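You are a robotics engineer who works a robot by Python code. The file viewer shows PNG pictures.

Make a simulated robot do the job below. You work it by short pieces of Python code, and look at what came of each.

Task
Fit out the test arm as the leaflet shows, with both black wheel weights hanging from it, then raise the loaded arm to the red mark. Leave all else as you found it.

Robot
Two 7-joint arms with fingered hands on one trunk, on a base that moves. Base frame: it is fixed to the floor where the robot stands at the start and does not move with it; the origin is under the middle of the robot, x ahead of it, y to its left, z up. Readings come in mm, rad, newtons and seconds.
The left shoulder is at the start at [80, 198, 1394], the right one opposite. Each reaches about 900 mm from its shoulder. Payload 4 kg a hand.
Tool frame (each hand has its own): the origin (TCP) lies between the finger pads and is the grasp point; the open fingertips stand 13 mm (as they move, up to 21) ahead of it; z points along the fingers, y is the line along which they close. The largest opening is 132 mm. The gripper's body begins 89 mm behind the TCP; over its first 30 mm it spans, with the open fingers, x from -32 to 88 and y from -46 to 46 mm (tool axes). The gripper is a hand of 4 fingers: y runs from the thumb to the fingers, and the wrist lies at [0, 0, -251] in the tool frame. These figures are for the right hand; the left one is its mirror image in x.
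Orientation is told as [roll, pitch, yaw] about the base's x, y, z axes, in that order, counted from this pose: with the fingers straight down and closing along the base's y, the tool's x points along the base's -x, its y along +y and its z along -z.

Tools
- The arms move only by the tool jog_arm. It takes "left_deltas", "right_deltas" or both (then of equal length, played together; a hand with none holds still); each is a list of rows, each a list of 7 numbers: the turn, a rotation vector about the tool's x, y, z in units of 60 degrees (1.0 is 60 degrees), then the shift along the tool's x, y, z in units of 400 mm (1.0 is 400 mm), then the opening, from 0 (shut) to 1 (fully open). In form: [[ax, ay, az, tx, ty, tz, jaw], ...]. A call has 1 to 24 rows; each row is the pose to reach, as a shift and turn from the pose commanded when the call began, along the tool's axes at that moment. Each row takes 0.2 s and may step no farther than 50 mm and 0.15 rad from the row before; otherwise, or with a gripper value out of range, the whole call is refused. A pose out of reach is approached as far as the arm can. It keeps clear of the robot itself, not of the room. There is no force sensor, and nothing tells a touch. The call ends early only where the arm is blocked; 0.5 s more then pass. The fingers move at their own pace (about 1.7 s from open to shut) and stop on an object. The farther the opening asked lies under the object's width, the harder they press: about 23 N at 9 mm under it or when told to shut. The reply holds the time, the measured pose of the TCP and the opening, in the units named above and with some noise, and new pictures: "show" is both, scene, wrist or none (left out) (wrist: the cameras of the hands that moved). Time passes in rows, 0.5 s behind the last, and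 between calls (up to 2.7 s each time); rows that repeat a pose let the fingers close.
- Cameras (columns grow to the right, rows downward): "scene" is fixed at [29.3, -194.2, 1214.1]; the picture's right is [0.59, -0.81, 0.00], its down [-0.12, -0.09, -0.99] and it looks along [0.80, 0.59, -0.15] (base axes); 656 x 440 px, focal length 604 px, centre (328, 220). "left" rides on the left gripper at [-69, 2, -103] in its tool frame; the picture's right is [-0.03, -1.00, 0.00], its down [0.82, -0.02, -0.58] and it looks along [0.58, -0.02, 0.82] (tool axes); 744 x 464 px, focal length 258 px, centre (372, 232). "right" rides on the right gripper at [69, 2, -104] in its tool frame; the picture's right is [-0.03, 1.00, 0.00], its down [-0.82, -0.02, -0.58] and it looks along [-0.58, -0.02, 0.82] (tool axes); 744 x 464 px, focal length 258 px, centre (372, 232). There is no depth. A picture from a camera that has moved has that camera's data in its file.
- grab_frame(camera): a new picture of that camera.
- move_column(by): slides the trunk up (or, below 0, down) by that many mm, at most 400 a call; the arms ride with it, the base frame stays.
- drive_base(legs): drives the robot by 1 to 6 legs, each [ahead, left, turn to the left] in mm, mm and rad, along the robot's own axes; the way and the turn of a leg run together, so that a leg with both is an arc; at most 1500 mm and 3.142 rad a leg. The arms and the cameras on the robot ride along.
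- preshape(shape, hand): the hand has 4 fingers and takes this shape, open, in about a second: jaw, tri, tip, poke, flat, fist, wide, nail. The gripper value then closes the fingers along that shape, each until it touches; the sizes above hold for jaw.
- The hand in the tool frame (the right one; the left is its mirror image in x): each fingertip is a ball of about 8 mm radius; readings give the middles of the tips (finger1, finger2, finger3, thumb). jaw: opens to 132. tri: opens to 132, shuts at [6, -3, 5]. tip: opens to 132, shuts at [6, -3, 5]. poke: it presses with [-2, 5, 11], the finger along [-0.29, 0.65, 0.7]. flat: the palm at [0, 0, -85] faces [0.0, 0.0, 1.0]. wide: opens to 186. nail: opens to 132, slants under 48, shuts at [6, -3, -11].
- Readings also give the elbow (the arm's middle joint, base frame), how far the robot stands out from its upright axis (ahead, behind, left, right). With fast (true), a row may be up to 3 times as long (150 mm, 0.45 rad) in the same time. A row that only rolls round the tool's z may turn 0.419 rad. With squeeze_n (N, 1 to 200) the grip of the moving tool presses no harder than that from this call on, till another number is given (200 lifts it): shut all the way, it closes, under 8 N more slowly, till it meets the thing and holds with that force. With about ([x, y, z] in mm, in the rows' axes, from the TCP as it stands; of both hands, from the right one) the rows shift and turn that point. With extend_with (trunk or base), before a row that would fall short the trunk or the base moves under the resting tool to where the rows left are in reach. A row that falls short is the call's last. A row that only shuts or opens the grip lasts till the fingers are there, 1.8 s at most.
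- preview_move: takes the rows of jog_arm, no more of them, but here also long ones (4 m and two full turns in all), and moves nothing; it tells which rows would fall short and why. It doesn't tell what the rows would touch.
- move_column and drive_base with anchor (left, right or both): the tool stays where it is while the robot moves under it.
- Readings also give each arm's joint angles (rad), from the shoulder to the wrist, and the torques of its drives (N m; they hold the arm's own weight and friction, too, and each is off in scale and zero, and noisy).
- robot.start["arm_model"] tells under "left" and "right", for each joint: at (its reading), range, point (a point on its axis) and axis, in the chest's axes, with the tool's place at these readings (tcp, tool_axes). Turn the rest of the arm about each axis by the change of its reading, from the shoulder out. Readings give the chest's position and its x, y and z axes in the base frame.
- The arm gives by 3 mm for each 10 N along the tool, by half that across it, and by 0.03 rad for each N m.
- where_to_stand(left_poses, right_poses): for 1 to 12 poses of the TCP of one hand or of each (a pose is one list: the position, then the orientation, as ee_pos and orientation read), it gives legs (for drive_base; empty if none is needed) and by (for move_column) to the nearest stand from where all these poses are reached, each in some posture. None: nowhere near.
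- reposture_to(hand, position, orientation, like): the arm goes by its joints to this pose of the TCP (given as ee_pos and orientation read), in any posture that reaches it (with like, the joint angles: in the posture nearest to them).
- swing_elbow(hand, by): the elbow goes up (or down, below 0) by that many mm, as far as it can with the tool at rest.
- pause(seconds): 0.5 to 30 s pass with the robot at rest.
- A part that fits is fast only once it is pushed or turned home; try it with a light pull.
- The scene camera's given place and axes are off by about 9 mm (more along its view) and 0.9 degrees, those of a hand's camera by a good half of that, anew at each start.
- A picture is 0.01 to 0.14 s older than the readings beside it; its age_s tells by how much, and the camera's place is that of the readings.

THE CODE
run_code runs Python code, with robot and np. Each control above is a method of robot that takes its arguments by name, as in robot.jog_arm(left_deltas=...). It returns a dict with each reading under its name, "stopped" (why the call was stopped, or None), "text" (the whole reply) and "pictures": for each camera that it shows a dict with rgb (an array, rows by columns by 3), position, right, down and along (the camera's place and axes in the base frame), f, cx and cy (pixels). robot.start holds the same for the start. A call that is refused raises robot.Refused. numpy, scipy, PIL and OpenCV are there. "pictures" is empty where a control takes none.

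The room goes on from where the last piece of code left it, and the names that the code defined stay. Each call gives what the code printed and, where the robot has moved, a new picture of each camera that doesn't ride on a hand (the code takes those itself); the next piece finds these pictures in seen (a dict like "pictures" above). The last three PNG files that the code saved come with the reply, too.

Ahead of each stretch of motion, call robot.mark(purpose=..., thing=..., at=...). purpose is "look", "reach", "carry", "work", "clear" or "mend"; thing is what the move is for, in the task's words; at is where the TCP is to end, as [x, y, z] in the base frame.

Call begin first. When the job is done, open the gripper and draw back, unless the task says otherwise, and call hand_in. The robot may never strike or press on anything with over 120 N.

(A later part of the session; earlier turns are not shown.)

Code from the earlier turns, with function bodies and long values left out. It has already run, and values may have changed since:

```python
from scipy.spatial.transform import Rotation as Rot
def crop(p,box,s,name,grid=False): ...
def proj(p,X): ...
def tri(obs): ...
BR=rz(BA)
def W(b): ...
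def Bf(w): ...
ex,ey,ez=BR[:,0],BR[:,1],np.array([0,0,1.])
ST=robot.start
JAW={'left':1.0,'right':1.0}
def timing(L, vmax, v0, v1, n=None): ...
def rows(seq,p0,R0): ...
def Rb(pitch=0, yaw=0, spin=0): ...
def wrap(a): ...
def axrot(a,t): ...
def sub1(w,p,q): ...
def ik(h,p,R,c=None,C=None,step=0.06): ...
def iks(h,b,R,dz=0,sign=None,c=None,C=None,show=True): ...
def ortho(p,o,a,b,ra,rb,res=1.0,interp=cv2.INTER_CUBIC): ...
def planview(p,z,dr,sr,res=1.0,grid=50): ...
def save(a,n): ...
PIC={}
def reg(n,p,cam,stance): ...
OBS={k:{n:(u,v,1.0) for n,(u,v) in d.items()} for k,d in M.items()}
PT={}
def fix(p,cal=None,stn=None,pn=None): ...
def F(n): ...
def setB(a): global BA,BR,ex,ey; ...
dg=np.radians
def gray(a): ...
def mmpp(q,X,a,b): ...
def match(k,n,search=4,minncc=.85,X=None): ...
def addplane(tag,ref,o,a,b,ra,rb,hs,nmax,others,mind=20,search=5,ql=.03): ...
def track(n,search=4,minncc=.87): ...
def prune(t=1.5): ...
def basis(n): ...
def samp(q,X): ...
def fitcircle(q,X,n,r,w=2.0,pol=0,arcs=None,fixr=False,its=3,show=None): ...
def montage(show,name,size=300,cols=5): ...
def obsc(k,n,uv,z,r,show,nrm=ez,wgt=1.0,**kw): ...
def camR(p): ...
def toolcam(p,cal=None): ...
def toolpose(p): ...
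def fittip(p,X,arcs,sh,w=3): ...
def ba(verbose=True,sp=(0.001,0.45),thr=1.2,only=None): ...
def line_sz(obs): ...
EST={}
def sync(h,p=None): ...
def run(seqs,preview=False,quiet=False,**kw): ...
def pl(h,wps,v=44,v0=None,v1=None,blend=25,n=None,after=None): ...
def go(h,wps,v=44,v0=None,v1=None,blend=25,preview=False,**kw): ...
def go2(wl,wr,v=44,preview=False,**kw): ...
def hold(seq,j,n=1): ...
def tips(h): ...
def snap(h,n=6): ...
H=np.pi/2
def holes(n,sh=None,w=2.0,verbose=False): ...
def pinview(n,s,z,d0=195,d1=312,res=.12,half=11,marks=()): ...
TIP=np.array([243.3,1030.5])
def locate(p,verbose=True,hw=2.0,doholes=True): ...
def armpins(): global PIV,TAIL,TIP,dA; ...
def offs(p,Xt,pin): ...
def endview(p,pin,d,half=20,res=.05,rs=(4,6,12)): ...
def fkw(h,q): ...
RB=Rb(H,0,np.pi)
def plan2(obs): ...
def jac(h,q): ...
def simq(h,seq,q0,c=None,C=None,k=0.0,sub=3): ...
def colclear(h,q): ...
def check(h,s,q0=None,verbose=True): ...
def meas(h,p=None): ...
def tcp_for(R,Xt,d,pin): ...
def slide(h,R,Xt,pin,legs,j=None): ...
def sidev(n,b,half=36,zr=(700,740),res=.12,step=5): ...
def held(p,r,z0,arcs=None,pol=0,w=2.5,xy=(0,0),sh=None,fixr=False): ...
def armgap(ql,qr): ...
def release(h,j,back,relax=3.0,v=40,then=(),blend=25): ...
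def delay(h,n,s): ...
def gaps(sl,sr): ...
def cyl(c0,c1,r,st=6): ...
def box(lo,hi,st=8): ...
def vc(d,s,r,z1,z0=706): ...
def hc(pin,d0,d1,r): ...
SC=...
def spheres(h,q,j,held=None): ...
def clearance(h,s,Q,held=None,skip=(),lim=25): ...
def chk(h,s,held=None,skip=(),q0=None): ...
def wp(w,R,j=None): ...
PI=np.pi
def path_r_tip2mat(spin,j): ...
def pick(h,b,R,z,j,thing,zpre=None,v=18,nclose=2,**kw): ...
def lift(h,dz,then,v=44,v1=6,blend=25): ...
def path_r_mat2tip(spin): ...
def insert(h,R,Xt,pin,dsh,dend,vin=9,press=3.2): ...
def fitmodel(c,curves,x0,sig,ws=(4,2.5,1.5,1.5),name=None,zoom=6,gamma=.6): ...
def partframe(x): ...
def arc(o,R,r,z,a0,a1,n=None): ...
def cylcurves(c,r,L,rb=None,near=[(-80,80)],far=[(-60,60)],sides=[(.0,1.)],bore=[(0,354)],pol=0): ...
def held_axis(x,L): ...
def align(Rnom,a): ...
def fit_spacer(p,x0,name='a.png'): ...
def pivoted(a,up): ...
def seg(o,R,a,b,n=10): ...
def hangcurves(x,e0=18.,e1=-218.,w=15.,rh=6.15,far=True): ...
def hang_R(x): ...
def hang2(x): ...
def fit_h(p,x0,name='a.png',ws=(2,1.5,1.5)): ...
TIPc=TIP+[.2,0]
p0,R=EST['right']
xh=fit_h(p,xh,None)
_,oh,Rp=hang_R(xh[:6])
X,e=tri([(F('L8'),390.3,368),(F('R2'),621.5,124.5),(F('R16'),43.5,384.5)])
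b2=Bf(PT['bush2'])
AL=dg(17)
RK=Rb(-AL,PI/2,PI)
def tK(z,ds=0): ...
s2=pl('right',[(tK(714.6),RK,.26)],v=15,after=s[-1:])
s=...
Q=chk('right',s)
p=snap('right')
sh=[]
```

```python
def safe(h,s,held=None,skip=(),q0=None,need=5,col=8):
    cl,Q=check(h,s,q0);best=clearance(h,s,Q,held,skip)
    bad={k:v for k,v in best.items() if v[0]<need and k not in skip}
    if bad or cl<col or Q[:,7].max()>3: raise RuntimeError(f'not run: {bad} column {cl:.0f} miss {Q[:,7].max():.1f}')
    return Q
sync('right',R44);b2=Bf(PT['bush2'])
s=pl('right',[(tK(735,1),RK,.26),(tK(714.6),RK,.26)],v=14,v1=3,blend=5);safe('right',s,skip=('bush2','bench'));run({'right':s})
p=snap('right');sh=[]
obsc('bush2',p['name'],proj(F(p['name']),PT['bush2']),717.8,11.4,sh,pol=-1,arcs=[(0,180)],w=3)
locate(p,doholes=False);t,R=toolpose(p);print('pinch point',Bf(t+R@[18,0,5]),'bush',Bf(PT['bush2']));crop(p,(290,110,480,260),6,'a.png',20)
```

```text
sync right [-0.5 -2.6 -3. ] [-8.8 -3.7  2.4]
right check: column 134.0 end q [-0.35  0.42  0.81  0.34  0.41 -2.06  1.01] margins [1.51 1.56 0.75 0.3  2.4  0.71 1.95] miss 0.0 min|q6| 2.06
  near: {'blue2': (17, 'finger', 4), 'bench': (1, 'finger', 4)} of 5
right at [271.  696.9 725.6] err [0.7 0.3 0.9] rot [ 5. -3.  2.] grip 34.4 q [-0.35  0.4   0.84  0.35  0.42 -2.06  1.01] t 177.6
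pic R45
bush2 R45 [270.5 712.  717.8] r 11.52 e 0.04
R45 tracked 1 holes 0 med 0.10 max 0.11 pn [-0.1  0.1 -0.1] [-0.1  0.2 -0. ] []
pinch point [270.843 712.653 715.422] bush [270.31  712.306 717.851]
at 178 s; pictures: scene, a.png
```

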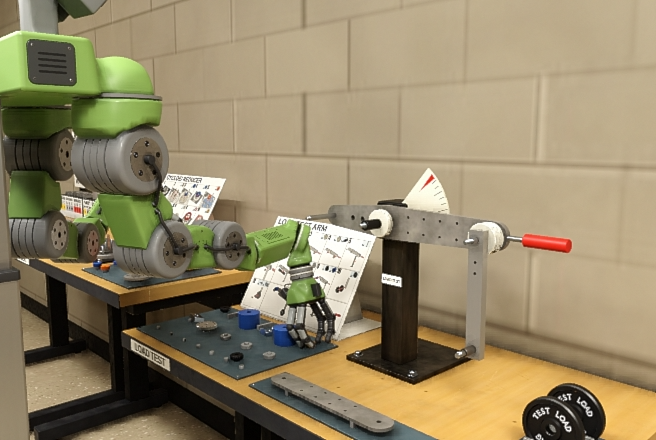

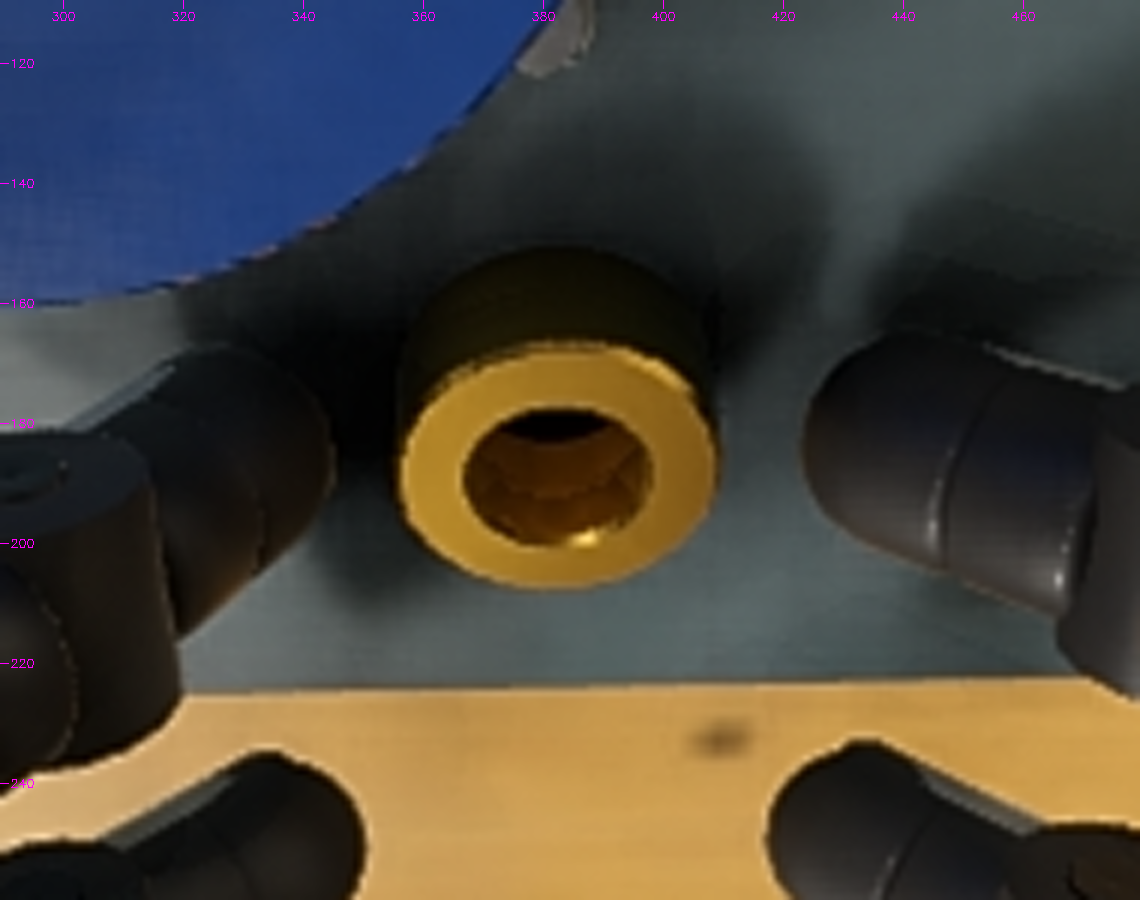

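```python
p0,R=EST['right'];p1=p0+[0,0,-1.0]-.3*ey-.4*ex
s=[(p1,R,.26),(p1,R,.26),(p1,R,0),(p1,R,0)];run({'right':s},squeeze_n=12);tips('right')
robot.mark(purpose='carry',thing='brass bush',at=W([235,243.3,1012]).tolist())
go('right',[(p1+[0,0,38]+5*ey,R,0)],v=12,v0=4,v1=10);tips('right')
p=snap('right',10);crop(p,(290,110,480,260),6,'a.png',20)
Rk=RK.T@Rb(0,PI/2,PI);tv=Rot.from_matrix(Rk).as_rotvec();print(tv)
def bushcurves(c):
    def f(x):
        o,R=partframe(x);v=R.T@(c['position']-o);a=np.degrees(np.arctan2(v[1],v[0]))
        return [(arc(o,R,11.9,.6,a+125,a+235),0),(arc(o,R,11.9,11.4,a-50,a+50),0),(arc(o,R,x[5+1],0,a,a+350,30),0)]
    return f
c=toolcam(R45);t,R=toolpose(R45);o=R.T@(PT['bush2']-t);tv=Rot.from_matrix(R.T@Rb(0,PI/2,PI)).as_rotvec();print(o,tv)
xb0=fitmodel(c,bushcurves(c),[*o,tv[0],tv[1],0,6.5],[1,1,.3,.05,.05,.001,.5],name='b.png')
c=toolcam(p);xb=fitmodel(c,bushcurves(c),xb0+[0,0,-1,0,0,0,0],[1.5,1.5,.7,.1,.1,.001,.1],name='c.png')
```

```text
right at [270.7 697.7 726.1] err [0.8 1.4 2.4] rot [ 7. -4.  2.] grip 19.5 q [-0.35  0.4   0.84  0.35  0.42 -2.06  1.01] t 179.0
right tips [[17.6, 19.5, 5.2], [-18.4, 15.4, 4.8], [-17.9, -15.1, 3.7], [18.4, -19.3, 4.9]] w 19.5
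right at [270.4 701.5 761.2] err [ 0.5  0.2 -0.4] rot [ 3. -0.  3.] grip 0.0 q [-0.36  0.38  0.95  0.32  0.48 -2.17  1.06] t 180.5
right tips [[18.0, 8.8, 4.9], [-17.9, 7.1, 6.5], [-17.4, -7.0, 6.2], [17.8, -6.7, 4.7]] w 0.0
pic R46
[-0.     0.297 -0.   ]
[16.967 -0.523  2.772] [0.005 0.292 0.001]
fit [16.842 -0.525  2.694  0.001  0.295 -0.     6.838] sd [0.108 0.062 0.229 0.012 0.01  0.001 0.059] med 0.12 n 64
fit [17.51  -2.479  1.522  0.057  0.262 -0.     6.806] sd [0.25  0.157 0.559 0.03  0.023 0.001 0.083] med 0.82 n 53
at 180 s; pictures: scene, a.png, b.png, c.png
```

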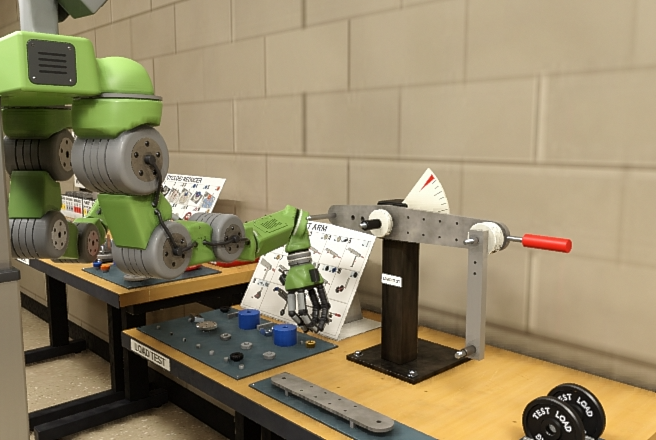

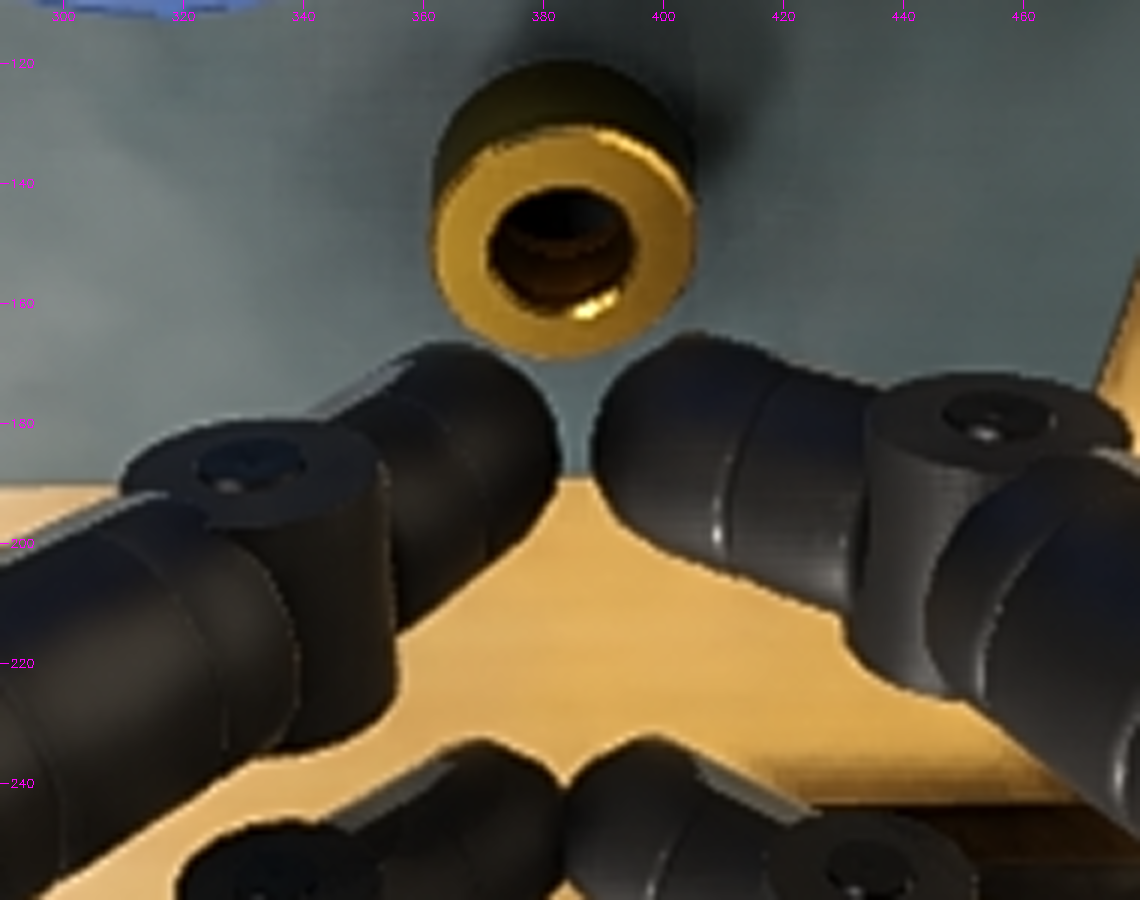

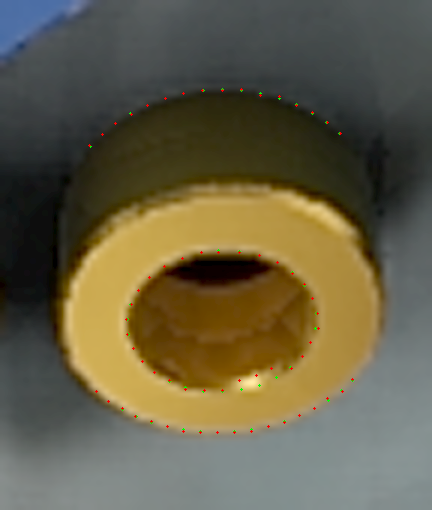

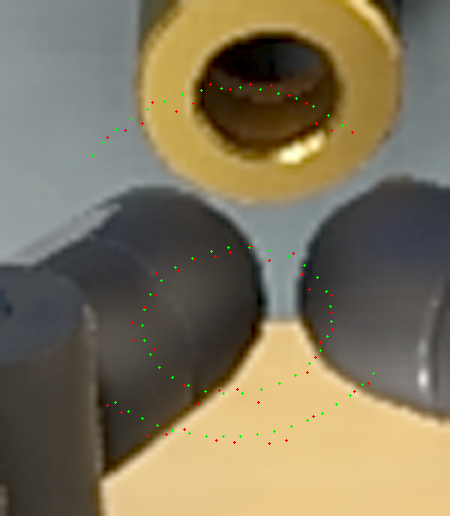

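```python
sh=[];X,rr,e=fitcircle(F('R46'),PT['bush2'],ez,11.5,pol=-1,arcs=[(0,180)],w=3,show=sh);print(Bf(X),rr)
obsc('bush2','R46',proj(F('R46'),X),717.8,11.4,sh,pol=-1,arcs=[(0,180)],w=2);locate(R46,doholes=False);sync('right',R46);b2=Bf(PT['bush2']);print(b2)
robot.mark(purpose='mend',thing='brass bush',at=tK(715.6).tolist())
s=pl('right',[(tK(738,1),RK,.26),(tK(715.4),RK,.26)],v=10,v1=3,blend=5);s=[(a,b,.26) for a,b,c in s]
run({'right':hold(s,.26)},squeeze_n=200);tips('right')
p=snap('right');obsc('bush2',p['name'],proj(F(p['name']),PT['bush2']),717.8,11.4,sh,pol=-1,arcs=[(0,180)],w=3)
locate(p,doholes=False);t,R=toolpose(p);print('pinch point',Bf(t+R@[18,0,5]),'bush',Bf(PT['bush2']),ST['right_joint torques'])
```

```text
[271.169 711.207 717.851] 11.13947601869946
bush2 R46 [271.2 711.4 717.8] r 11.20 e 0.07
R46 tracked 1 holes 0 med 0.13 max 0.21 pn [ 0.3  0.3 -0.2] [-0.5  0.5 -0.3] []
sync right [-0.1  1.3 -0.9] [3.3 0.  2.4]
[270.373 712.213 717.879]
right at [270.6 695.  726.7] err [ 0.3 -1.5  1.3] rot [ 3. -1. -7.] grip 33.9 q [-0.35  0.4   0.85  0.33  0.42 -2.06  1.02] t 182.0
right tips [[18.7, 25.3, 4.9], [-18.4, 24.8, 4.9], [-17.7, -24.7, 5.0], [18.2, -26.1, 5.3]] w 33.9
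pic R47
bush2 R47 [269.2 709.7 717.8] r 11.53 e 0.06
R47 tracked 1 holes 0 med 0.22 max 0.37 pn [ 0.5 -0.5  0.3] [ 1.1  0.9 -0.8] []
pinch point [270.71  711.337 716.129] bush [270.218 712.173 718.202] [0.21, 16.86, 13.27, 6.59, -0.25, -0.15, 0.14]
at 182 s; pictures: scene
```

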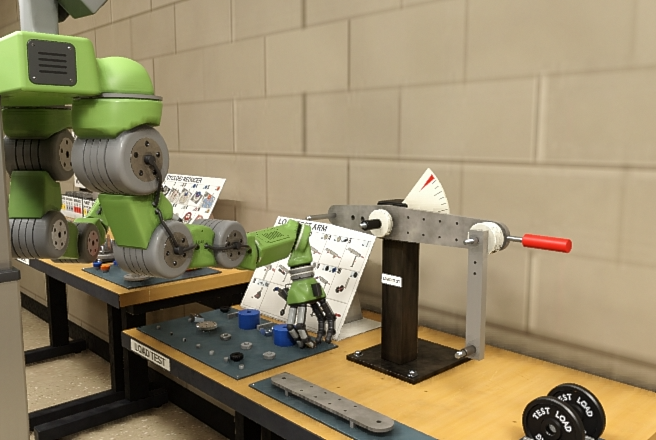

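```python
for n in('R46','R47'): del OBS['bush2'][n]
c=toolcam(R47);xb0=fitmodel(c,bushcurves(c),[17,-.5,3.1,0,.295,0,6.8],[2,2,.4,.02,.02,.001,.2],name='b.png')
o,Rp=partframe(xb0);d_=np.array([18,0,5])-o;off=Rp.T@d_;print('pinch point in bush frame',off)
p0,R=EST['right'];p1=p0-R@Rp@[off[0],off[1],0]+[0,0,.5]
s=[(p1,R,.26),(p1,R,0),(p1,R,0),(p1,R,0),(p1,R,0),(p1,R,0)];run({'right':s});tips('right')
p=snap('right',10);crop(p,(290,110,480,260),6,'a.png',20)
```

```text
fit [18.028 -0.53   2.935  0.003  0.292  0.     6.82 ] sd [0.118 0.064 0.266 0.011 0.009 0.001 0.065] med 0.13 n 64
pinch point in bush frame [-0.621  0.536  1.968]
right at [270.  696.8 726.6] err [ 0.1 -0.2  0.6] rot [ 2.  0. -8.] grip 10.9 q [-0.35  0.4   0.85  0.33  0.42 -2.06  1.02] t 184.1
right tips [[18.2, 19.2, 4.7], [-17.9, 6.0, 3.8], [-17.9, -4.5, 3.8], [18.5, -16.1, 4.8]] w 10.9
pic R48
at 184 s; pictures: scene, b.png, a.png
```

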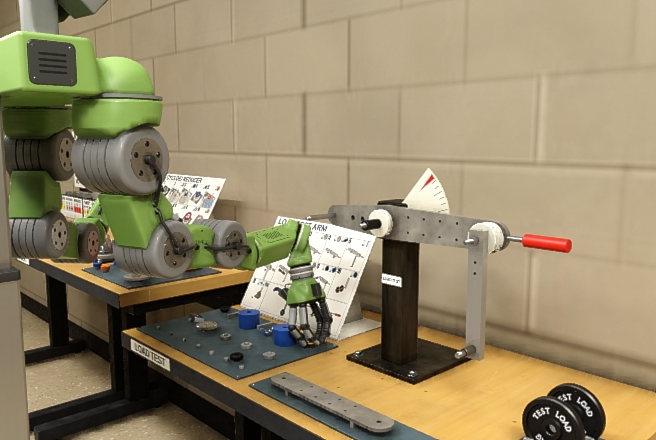

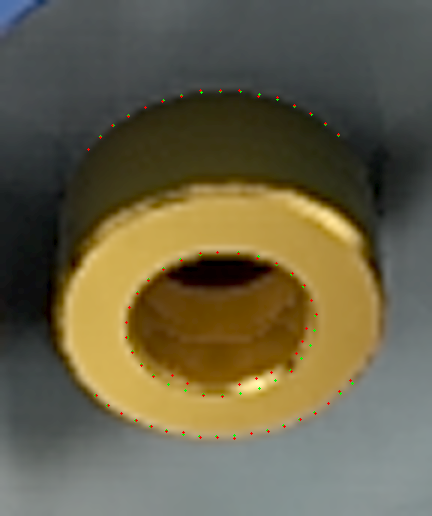

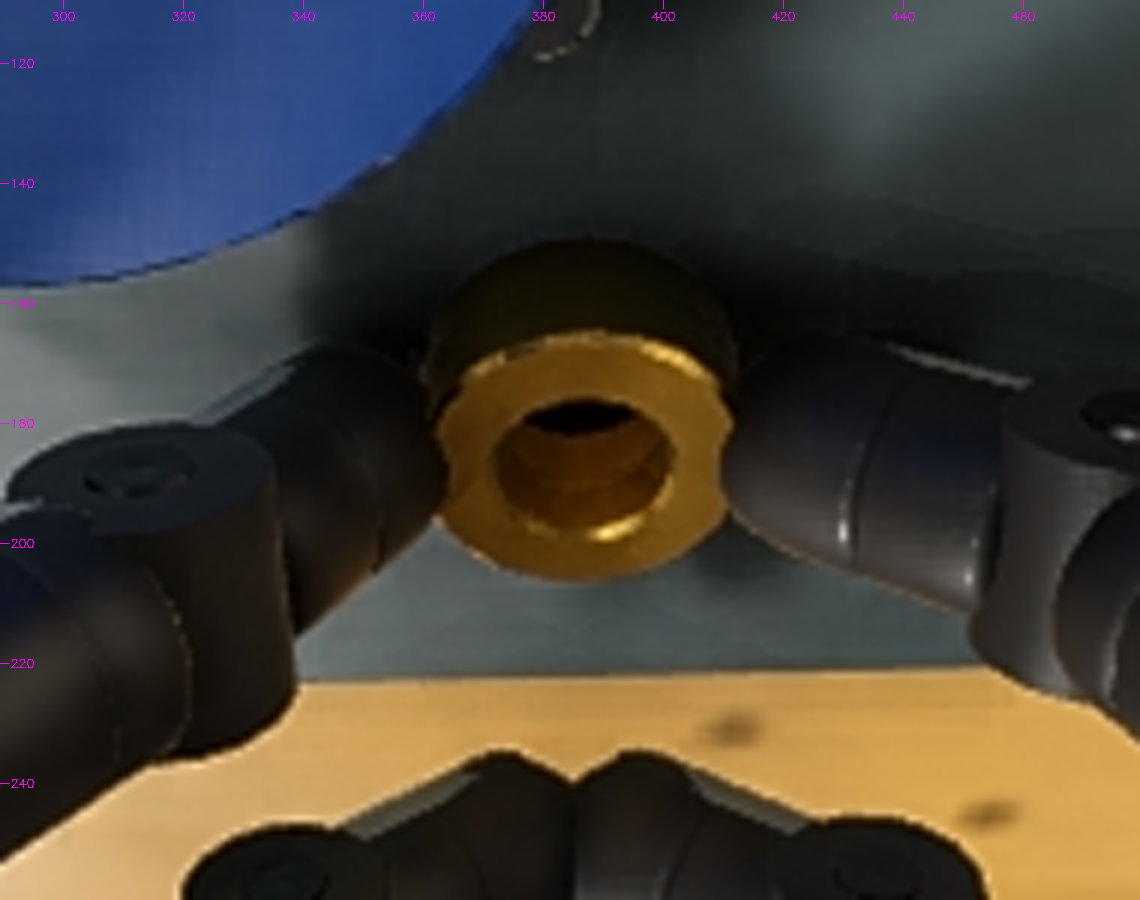

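```python
robot.mark(purpose='carry',thing='brass bush',at=W([235,243.3,1012]).tolist())
p1,R=EST['right']
go('right',[(p1+[0,0,34]+6*ey,R,0)],v=14,v0=5,v1=12,squeeze_n=13);tips('right')
p=snap('right',10);crop(p,(290,110,480,260),6,'a.png',20)
c=toolcam(R48);xb1=fitmodel(c,bushcurves(c),xb0+[.5,1.7,0,0,0,0,0],[1.5,1.5,.5,.05,.05,.001,.1])
c=toolcam(p);xb=fitmodel(c,bushcurves(c),xb1,[1.5,1.5,.7,.1,.1,.001,.1],name='c.png')
```

```text
right at [270.9 702.6 760.3] err [ 1.1 -0.5  0.3] rot [ 2. -1. -7.] grip 11.3 q [-0.36  0.39  0.94  0.3   0.47 -2.16  1.07] t 185.3
right tips [[18.2, 19.2, 4.7], [-17.5, 6.6, 5.1], [-17.7, -4.3, 5.3], [18.5, -16.1, 4.8]] w 11.3
pic R49
fit [17.296  1.46   3.465 -0.011  0.279  0.     6.583] sd [0.131 0.076 0.309 0.013 0.011 0.001 0.069] med 0.23 n 64
fit [17.145  1.416  4.097 -0.002  0.257  0.     6.351] sd [0.139 0.066 0.323 0.013 0.011 0.001 0.054] med 0.23 n 64
at 185 s; pictures: scene, a.png, c.png
```

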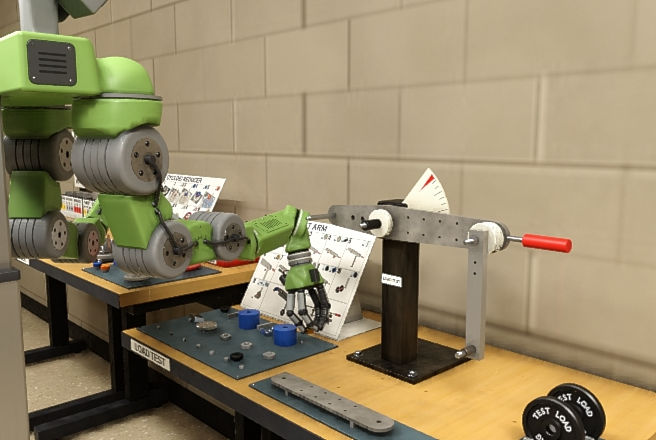

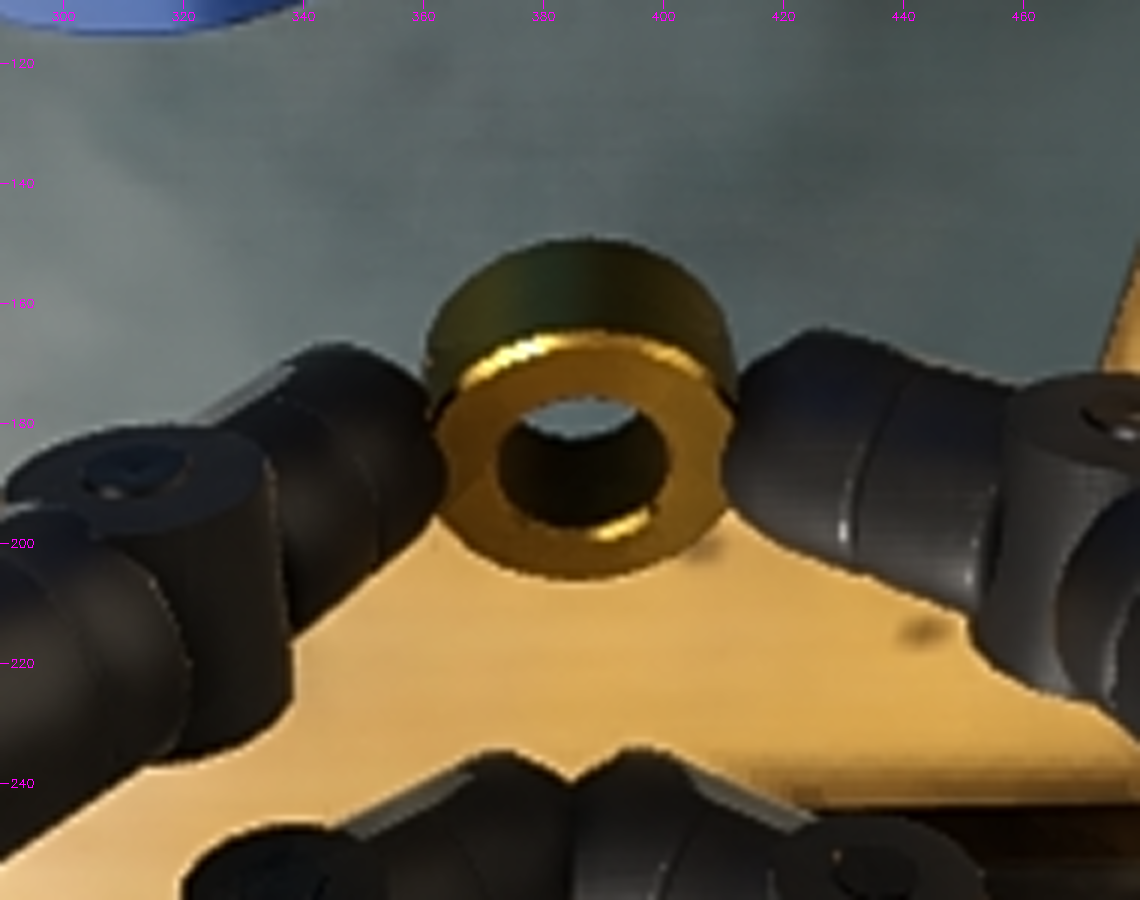

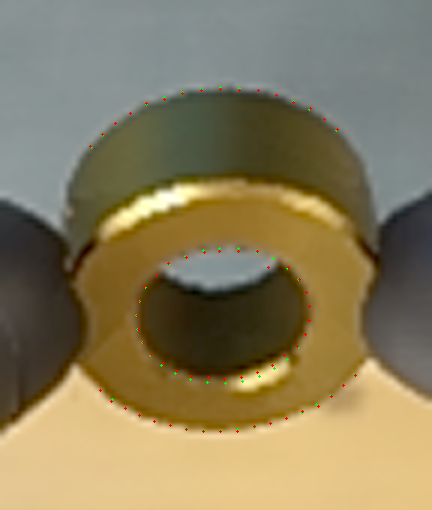

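```python
SC.pop('bush2');sync('right')
xb=np.array([17.6,1.45,3.1,-.005,.28,0,6.5]);ob,Rp=partframe(xb);RBk=RB@Rp.T;Xt=ob+Rp@[0,0,8]
wr=[(tK(780,25)-ex*70,RK,0),wp((133,690,1020),Rb(dg(-5),dg(70),PI),0),wp((135,400,1020),Rb(dg(3),dg(35),PI),0),wp((25,265,1060),Rb(dg(35),dg(15),PI),0),(tcp_for(RBk,Xt,172,TIP+[6,-6]),RBk,0),(tcp_for(RBk,Xt,183,TIP),RBk,0)]
s=pl('right',wr,v=44,v1=6);Q=safe('right',s,[(*(ob+Rp@[0,0,6]),13)])
run({'right':s});tips('right')
p=snap('right',10);locate(p);armpins();c=toolcam(p);xb2=fitmodel(c,bushcurves(c),xb,[1.5,1.5,.4,.05,.05,.001,.3],name='c.png')
ob2,Rp2=partframe(xb2);offs(p,ob2+Rp2@[0,0,8],TIP);offs(p,Xt,TIP);print(BR.T@toolpose(p)[1]@Rp2[:,2]);crop(p,(0,0,744,464),2,'a.png',50)
```

```text
sync right [ 1.1 -0.5  0.3] [ 2.3 -1.  -7.3]
right check: column 14.0 end q [ 1.07 -0.37  1.47  0.95  1.54 -1.54  1.07] margins [0.79 0.59 0.05 0.28 1.32 0.5  1.55] miss 0.0 min|q6| 1.54
  near: {'blue2': (13, 'held', 0), 'tailPin': (22, 'wrist', 4), 'tipPin': (1, 'held', 23)} of 24
Traceback (most recent call last):
  File "code88", line 5, in <module>
    s=pl('right',wr,v=44,v1=6);Q=safe('right',s,[(*(ob+Rp@[0,0,6]),13)])
                                 ~~~~^^^^^^^^^^^^^^^^^^^^^^^^^^^^^^^^^^^
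  File "code83", line 5, in safe
    if bad or cl<col or Q[:,7].max()>3: raise RuntimeError(f'not run: {bad} column {cl:.0f} miss {Q[:,7].max():.1f}')
                                        ^^^^^^^^^^^^^^^^^^^^^^^^^^^^^^^^^^^^^^^^^^^^^^^^^^^^^^^^^^^^^^^^^^^^^^^^^^^^^
RuntimeError: not run: {'tipPin': (1, 'held', 23)} column 14 miss 0.0
at 185 s; pictures: none, as the robot has not moved
```

```python
import inspect
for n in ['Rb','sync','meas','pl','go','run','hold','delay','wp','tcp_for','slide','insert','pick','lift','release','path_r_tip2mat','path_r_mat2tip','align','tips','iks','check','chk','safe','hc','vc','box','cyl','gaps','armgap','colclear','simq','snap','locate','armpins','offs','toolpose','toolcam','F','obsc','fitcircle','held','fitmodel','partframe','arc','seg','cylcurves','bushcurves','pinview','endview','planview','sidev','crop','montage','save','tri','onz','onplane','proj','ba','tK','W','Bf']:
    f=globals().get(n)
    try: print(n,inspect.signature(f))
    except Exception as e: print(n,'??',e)
print(SC.keys())
print(EST,JAW)
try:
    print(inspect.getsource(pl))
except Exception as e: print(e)
```

```text
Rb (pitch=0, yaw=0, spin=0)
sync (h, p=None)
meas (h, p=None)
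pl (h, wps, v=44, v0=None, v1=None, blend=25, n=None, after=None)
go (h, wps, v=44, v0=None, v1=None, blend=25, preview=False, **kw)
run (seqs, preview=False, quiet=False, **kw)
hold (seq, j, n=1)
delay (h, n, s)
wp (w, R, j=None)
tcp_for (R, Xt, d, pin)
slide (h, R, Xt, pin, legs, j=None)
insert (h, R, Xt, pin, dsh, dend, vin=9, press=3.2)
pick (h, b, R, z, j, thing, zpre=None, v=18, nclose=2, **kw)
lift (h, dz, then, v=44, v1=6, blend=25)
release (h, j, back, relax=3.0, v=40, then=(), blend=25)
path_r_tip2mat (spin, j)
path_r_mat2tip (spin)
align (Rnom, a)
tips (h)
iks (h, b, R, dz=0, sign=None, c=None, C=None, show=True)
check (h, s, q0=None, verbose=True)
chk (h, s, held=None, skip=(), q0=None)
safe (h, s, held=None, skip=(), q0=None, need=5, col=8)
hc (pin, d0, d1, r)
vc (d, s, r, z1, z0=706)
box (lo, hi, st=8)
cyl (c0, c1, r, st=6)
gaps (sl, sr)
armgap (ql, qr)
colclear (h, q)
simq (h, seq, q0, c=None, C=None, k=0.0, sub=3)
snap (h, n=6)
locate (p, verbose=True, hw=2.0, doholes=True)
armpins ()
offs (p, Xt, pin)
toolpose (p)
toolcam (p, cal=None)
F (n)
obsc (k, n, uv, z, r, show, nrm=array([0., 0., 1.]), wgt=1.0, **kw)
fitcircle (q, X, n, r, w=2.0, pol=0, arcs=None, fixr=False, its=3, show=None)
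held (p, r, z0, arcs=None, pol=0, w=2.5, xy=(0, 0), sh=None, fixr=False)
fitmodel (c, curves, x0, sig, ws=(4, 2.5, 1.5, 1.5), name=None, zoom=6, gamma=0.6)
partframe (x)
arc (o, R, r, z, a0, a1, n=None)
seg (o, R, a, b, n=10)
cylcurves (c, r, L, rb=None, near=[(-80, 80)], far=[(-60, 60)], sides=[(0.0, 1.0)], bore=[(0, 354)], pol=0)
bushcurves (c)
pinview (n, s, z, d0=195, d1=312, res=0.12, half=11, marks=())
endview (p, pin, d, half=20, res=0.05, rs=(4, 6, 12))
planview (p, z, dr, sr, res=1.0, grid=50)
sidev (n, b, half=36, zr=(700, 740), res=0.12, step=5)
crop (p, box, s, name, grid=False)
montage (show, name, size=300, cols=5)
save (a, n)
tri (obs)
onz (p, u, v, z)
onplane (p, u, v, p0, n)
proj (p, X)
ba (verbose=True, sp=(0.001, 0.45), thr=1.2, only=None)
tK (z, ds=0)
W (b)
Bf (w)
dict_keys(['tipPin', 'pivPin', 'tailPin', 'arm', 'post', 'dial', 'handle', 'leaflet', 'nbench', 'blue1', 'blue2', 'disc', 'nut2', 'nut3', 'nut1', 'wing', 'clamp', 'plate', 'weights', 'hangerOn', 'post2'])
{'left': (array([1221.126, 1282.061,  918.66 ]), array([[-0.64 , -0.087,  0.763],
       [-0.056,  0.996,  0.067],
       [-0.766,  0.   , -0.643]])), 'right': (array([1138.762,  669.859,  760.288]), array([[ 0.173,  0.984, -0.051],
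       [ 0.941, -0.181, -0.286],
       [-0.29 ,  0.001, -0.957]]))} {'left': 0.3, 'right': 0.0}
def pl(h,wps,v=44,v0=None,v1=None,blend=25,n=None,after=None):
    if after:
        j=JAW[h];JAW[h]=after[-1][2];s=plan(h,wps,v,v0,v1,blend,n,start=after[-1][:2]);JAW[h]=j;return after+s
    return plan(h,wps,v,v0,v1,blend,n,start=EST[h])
at 185 s; pictures: none, as the robot has not moved
```

```python
wr=[(tK(780,25)-ex*70,RK,0),wp((133,690,1020),Rb(dg(-5),dg(70),PI),0),wp((135,400,1020),Rb(dg(3),dg(35),PI),0),wp((25,265,1060),Rb(dg(35),dg(15),PI),0),(tcp_for(RBk,Xt,168,TIP+[6,-6]),RBk,0),(tcp_for(RBk,Xt,178,TIP),RBk,0)]
s=pl('right',wr,v=44,v0=12,v1=6)
print(len(s),Xt)
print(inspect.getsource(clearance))
safe('right',s,held=(Xt,15))
```

```text
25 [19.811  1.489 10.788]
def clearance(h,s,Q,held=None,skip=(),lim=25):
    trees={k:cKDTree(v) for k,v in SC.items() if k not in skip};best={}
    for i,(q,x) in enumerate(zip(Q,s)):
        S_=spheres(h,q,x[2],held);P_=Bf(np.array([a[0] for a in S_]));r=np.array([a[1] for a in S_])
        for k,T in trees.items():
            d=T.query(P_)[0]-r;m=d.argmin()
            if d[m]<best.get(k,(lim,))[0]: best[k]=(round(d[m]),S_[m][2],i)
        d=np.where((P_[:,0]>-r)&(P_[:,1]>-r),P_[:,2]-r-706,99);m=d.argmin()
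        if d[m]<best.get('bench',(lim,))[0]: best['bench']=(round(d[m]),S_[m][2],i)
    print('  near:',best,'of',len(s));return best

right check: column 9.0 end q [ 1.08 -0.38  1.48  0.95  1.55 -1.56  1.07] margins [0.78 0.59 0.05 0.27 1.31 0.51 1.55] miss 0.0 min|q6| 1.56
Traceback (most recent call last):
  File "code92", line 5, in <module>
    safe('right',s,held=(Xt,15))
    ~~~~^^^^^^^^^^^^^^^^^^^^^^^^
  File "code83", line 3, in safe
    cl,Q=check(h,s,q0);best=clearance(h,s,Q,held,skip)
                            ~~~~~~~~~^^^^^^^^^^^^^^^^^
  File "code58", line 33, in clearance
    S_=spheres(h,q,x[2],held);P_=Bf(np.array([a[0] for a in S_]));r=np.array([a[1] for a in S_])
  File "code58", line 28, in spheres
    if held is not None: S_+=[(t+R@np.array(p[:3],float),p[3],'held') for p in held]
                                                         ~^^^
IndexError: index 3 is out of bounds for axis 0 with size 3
at 185 s; pictures: none, as the robot has not moved
```

```python
safe('right',s,held=[(*Xt,15)])
robot.mark(purpose='carry',thing='third brass bush',at=s[-1][0].tolist())
run({'right':s});tips('right')
p=snap('right');locate(p);armpins()
c=toolcam(p)
xb2=fitmodel(c,bushcurves(c),np.array(xb),np.array([1.5,1.5,.4,.05,.05,.001,.3]),name='a.png')
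ob,Rp=partframe(xb2);Xt=ob+Rp@[0,0,8];offs(p,Xt,TIP)
crop(p,(0,0,744,464),1.6,'b.png')
```

```text
right check: column 9.0 end q [ 1.08 -0.38  1.48  0.95  1.55 -1.56  1.07] margins [0.78 0.59 0.05 0.27 1.31 0.51 1.55] miss 0.0 min|q6| 1.56
  near: {'blue2': (9, 'held', 1), 'post2': (24, 'held', 0), 'tailPin': (23, 'wrist', 5), 'tipPin': (2, 'held', 24)} of 25
Traceback (most recent call last):
  File "code93", line 1, in <module>
    safe('right',s,held=[(*Xt,15)])
    ~~~~^^^^^^^^^^^^^^^^^^^^^^^^^^^
  File "code83", line 5, in safe
    if bad or cl<col or Q[:,7].max()>3: raise RuntimeError(f'not run: {bad} column {cl:.0f} miss {Q[:,7].max():.1f}')
                                        ^^^^^^^^^^^^^^^^^^^^^^^^^^^^^^^^^^^^^^^^^^^^^^^^^^^^^^^^^^^^^^^^^^^^^^^^^^^^^
RuntimeError: not run: {'tipPin': (2, 'held', 24)} column 9 miss 0.0
at 185 s; pictures: none, as the robot has not moved
```

```python
safe('right',s,held=[(*Xt,11)])
robot.mark(purpose='carry',thing='third brass bush',at=s[-1][0].tolist())
run({'right':s});tips('right')
p=snap('right');locate(p);armpins()
c=toolcam(p)
xb2=fitmodel(c,bushcurves(c),np.array(xb),np.array([1.5,1.5,.4,.05,.05,.001,.3]),name='a.png')
ob,Rp=partframe(xb2);Xt=ob+Rp@[0,0,8];offs(p,Xt,TIP)
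crop(p,(0,0,744,464),1.6,'b.png')
```

```text
right check: column 9.0 end q [ 1.08 -0.38  1.48  0.95  1.55 -1.56  1.07] margins [0.78 0.59 0.05 0.27 1.31 0.51 1.55] miss 0.0 min|q6| 1.56
  near: {'blue2': (13, 'held', 1), 'tailPin': (23, 'wrist', 5), 'tipPin': (6, 'held', 24)} of 25
right at [ 179.8  244.4 1016. ] err [ 1.8 -0.3  1.7] rot [-2.  6.  2.] grip 11.5 q [ 1.08 -0.43  1.62  0.81  1.55 -1.53  1.02] t 191.8
right tips [[18.0, 18.6, 4.7], [-17.5, 6.4, 4.5], [-17.7, -4.3, 5.3], [18.6, -15.4, 4.9]] w 11.5
pic R50
R50 tracked 40 holes 8 med 0.08 max 0.41 pn [ 0.4 -0.8 -0.4] [ 0.6  0.6 -0.6] []
PIV [ 503.24 1030.27] TIP [ 243.24 1030.33] TAIL [ 663.24 1030.23] d 303.21 tilt -0.0002 dslope 0.0027
fit [17.86   1.772  3.222  0.003  0.294  0.     6.827] sd [0.119 0.074 0.269 0.013 0.011 0.001 0.071] med 0.17 n 64
part at [ 195.86  243.17 1031.76] off pin (s,z) [-0.07  1.43] axis [ 0.96   0.006 -0.282]
at 192 s; pictures: scene, a.png, b.png
```

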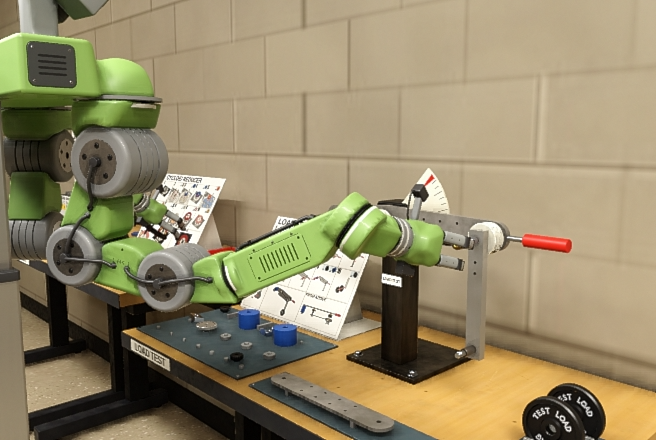

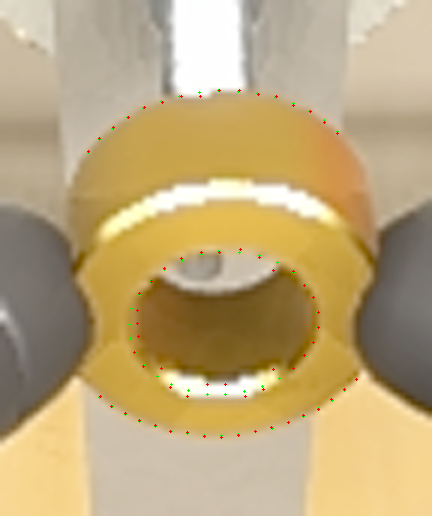

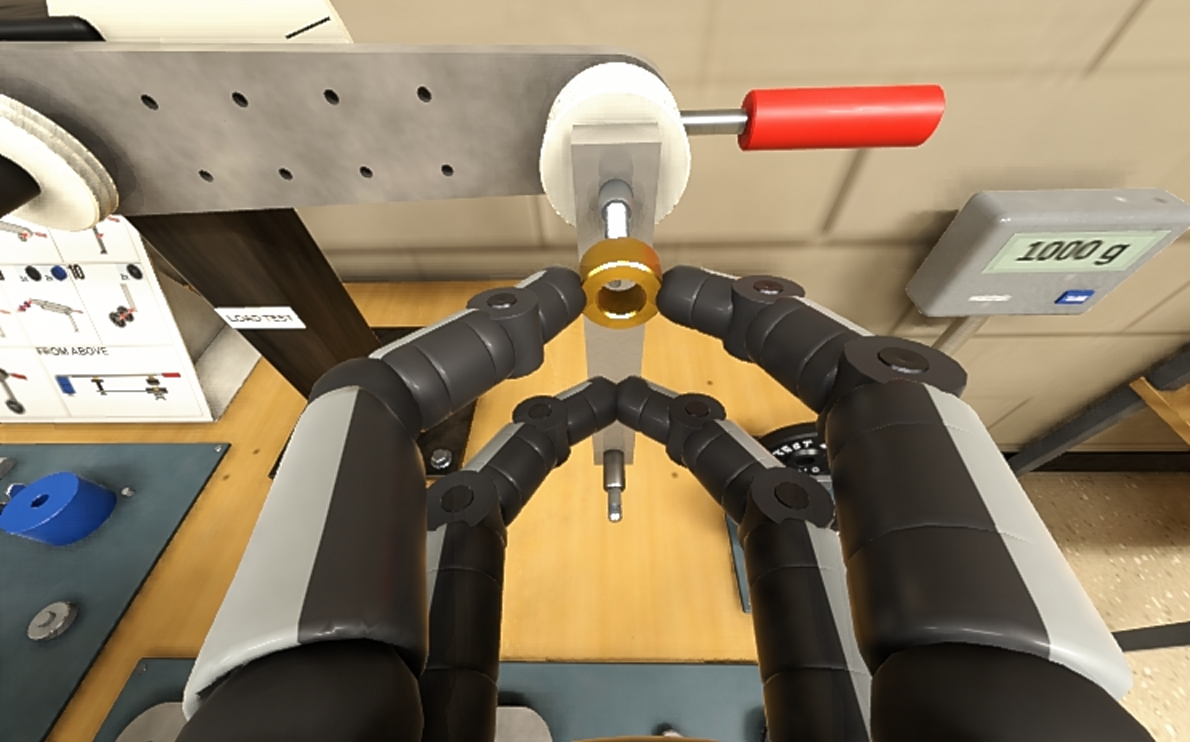

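```python
sync('right',p)
RBk2=RB@Rp.T
far=(BR.T@(RBk2@(ob+Rp@[0,0,12])))[0];print('far',far)
robot.mark(purpose='carry',thing='third brass bush',at=tcp_for(RBk2,Xt,247-far,TIP).tolist())
s=slide('right',RBk2,Xt,TIP,[(186,6,4,5)])
EST0=EST['right']
s=s+[]
# one flowing slide: onto the thread, over the shoulder
s=pl('right',[(tcp_for(RBk2,Xt,234.3-far-5,TIP),RBk2,None)],v=8,v0=5,v1=5,after=s)
s=pl('right',[(tcp_for(RBk2,Xt,234.3-far+6,TIP),RBk2,None)],v=3.5,v0=3.5,v1=3.5,after=s)
run({'right':s});tips('right')
p=snap('right');locate(p);c=toolcam(p)
xb3=fitmodel(c,bushcurves(c),xb2,np.array([1.5,1.5,2.4,.1,.1,.001,.3]),name='a.png')
offs(p,partframe(xb3)[0]+partframe(xb3)[1]@[0,0,12],TIP)
crop(p,(280,60,500,280),4,'b.png')
```

```text
sync right [1.7 0.1 1.2] [-1.8  5.6  1.5]
far 20.249204303501788
right at [ 220.9  245.3 1013.7] err [ 0.9  0.3 -0.5] rot [-2. -6.  2.] grip 11.5 q [ 0.98 -0.33  1.57  0.76  1.45 -1.43  1.02] t 194.2
right tips [[18.0, 18.6, 4.7], [-17.5, 6.4, 4.5], [-17.7, -4.3, 5.3], [17.7, -14.9, 4.9]] w 11.5
pic R51
R51 tracked 27 holes 8 med 0.05 max 0.35 pn [ 0.8 -1.4 -1. ] [ 0.2 -0.   1.4] []
fit [17.211  2.226  3.293  0.047  0.31  -0.     6.879] sd [0.163 0.075 0.397 0.014 0.014 0.001 0.07 ] med 0.25 n 61
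part at [ 240.8   243.66 1030.77] off pin (s,z) [0.42 0.44] axis [ 0.959 -0.003 -0.283]
at 194 s; pictures: scene, a.png, b.png
```

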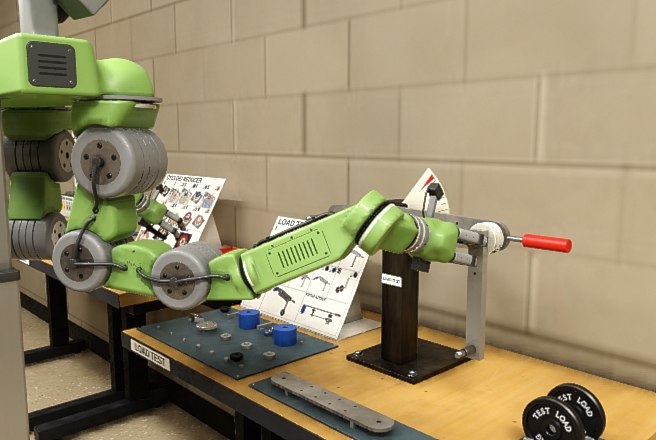

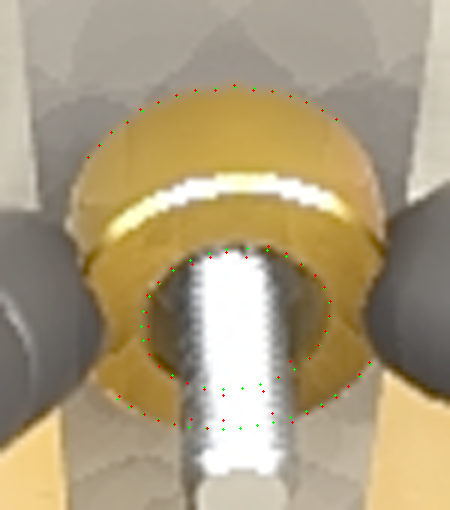

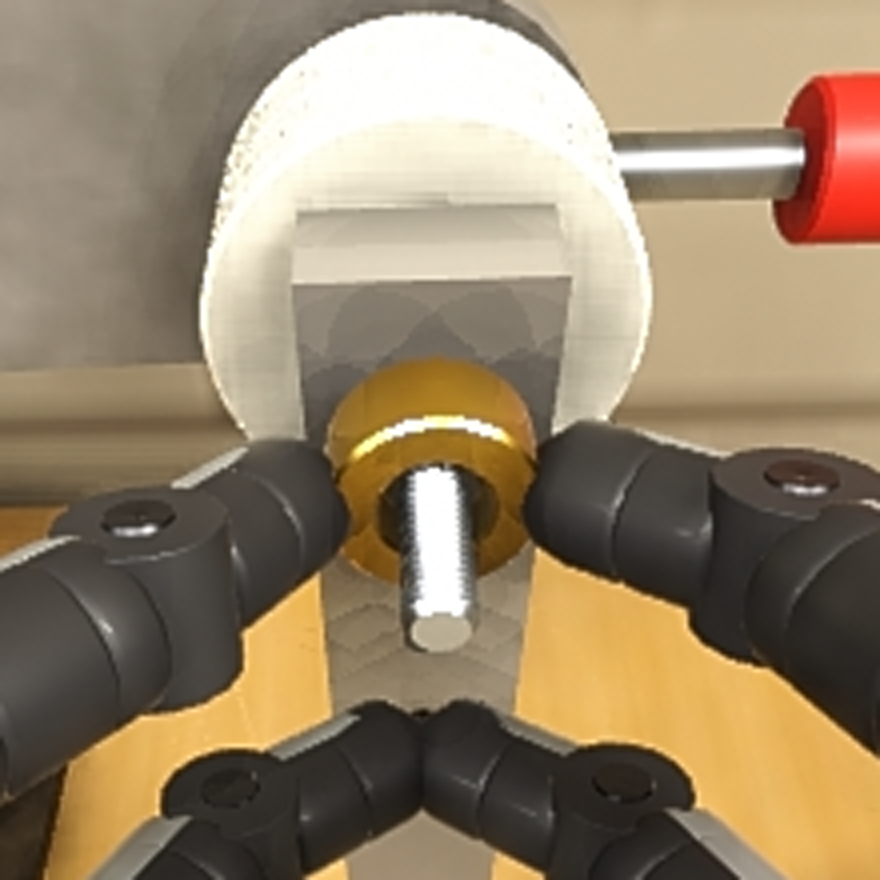

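```python
for sp in (PI/2,3*PI/2):
    R0=Rb(0,0,sp);R1=Rb(H,0,sp)
    print('spin',round(sp,2),'camera side',(BR.T@R1[:,0]).round(2))
    p0,Rc=EST['right']
    s=pl('right',[(p0-ex*50,Rc,.3),wp((-10,300,1050),Rb(dg(40),0,(PI+sp)/2),.5),(W([74,442,790]),R0,.6),(W([74,442,727]),R0,.6)])
    Q=chk('right',s)
    s2=pl('right',[(W([74,442,800]),R0,.4),(W([130,400,920]),Rb(dg(50),0,sp),.4),(W([180,373,975]),R1,.4),(W([205,373,1030]),R1,.4),(W([228,373,1030]),R1,.4)],after=s)[len(s):]
    Q2=chk('right',s2,q0=Q[-1,:7])
    print(Q[-1].round(2),Q2[-1].round(2))
print(list(PIC.keys()))
```

```text
spin 1.57 camera side [-0.  1. -0.]
right check: column 6.0 end q [ 0.41 -0.6   1.36  1.06  0.84 -2.3   0.41] margins [0.8  0.5  0.06 0.77 1.34 0.4  1.97] miss 0.0 min|q6| 1.47
  near: {'tipPin': (1, 'finger', 0), 'plate': (14, 'finger', 19), 'bench': (8, 'finger', 19)} of 20
right check: column -9.0 end q [ 0.75 -0.46  0.95  1.67  1.35 -1.09 -0.51] margins [0.98 0.4  0.09 0.77 1.35 0.34 2.33] miss 0.0 min|q6| 1.09
  near: {'plate': (16, 'finger', 0)} of 18
[ 0.41 -0.6   1.36  1.06  0.84 -2.3   0.41  0.  ] [ 0.75 -0.46  0.95  1.67  1.35 -1.09 -0.51  0.  ]
spin 4.71 camera side [ 0. -1.  0.]
right check: column -16.0 end q [ 0.43 -0.81  1.66  0.66  0.69 -2.02  3.  ] margins [0.8  0.28 0.   0.62 1.36 0.61 0.  ] miss 120.4 min|q6| 1.47
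  near: {'tipPin': (1, 'finger', 0), 'plate': (-10, 'finger', 18), 'bench': (-56, 'finger', 19)} of 20
right check: column -32.0 end q [ 0.75 -0.71  1.34  1.39  1.42 -1.01  2.45] margins [0.98 0.1  0.   0.67 1.28 0.58 0.  ] miss 145.9 min|q6| 1.01
  near: {'plate': (-8, 'finger', 1), 'bench': (-49, 'finger', 0)} of 18
[ 0.43 -0.81  1.66  0.66  0.69 -2.02  3.   80.03] [ 0.75 -0.71  1.34  1.39  1.42 -1.01  2.45  0.  ]
['S', 'R0', 'R1', 'R2', 'R3', 'L1', 'L2', 'L3', 'L4', 'L5', 'L6', 'L7', 'L8', 'R9', 'L10', 'L11', 'L12', 'L13', 'R14', 'R15', 'R16', 'R17', 'R18', 'L19', 'L20', 'L21', 'L22', 'R23', 'R24', 'L25', 'R26', 'R27', 'R28', 'R29', 'R30', 'R31', 'L32', 'L33', 'L34', 'L35', 'L36', 'R37', 'R38', 'R39', 'R40', 'R41', 'R42', 'R43', 'R44', 'R45', 'R46', 'R47', 'R48', 'R49', 'R50', 'R51']
at 194 s; pictures: none, as the robot has not moved
```

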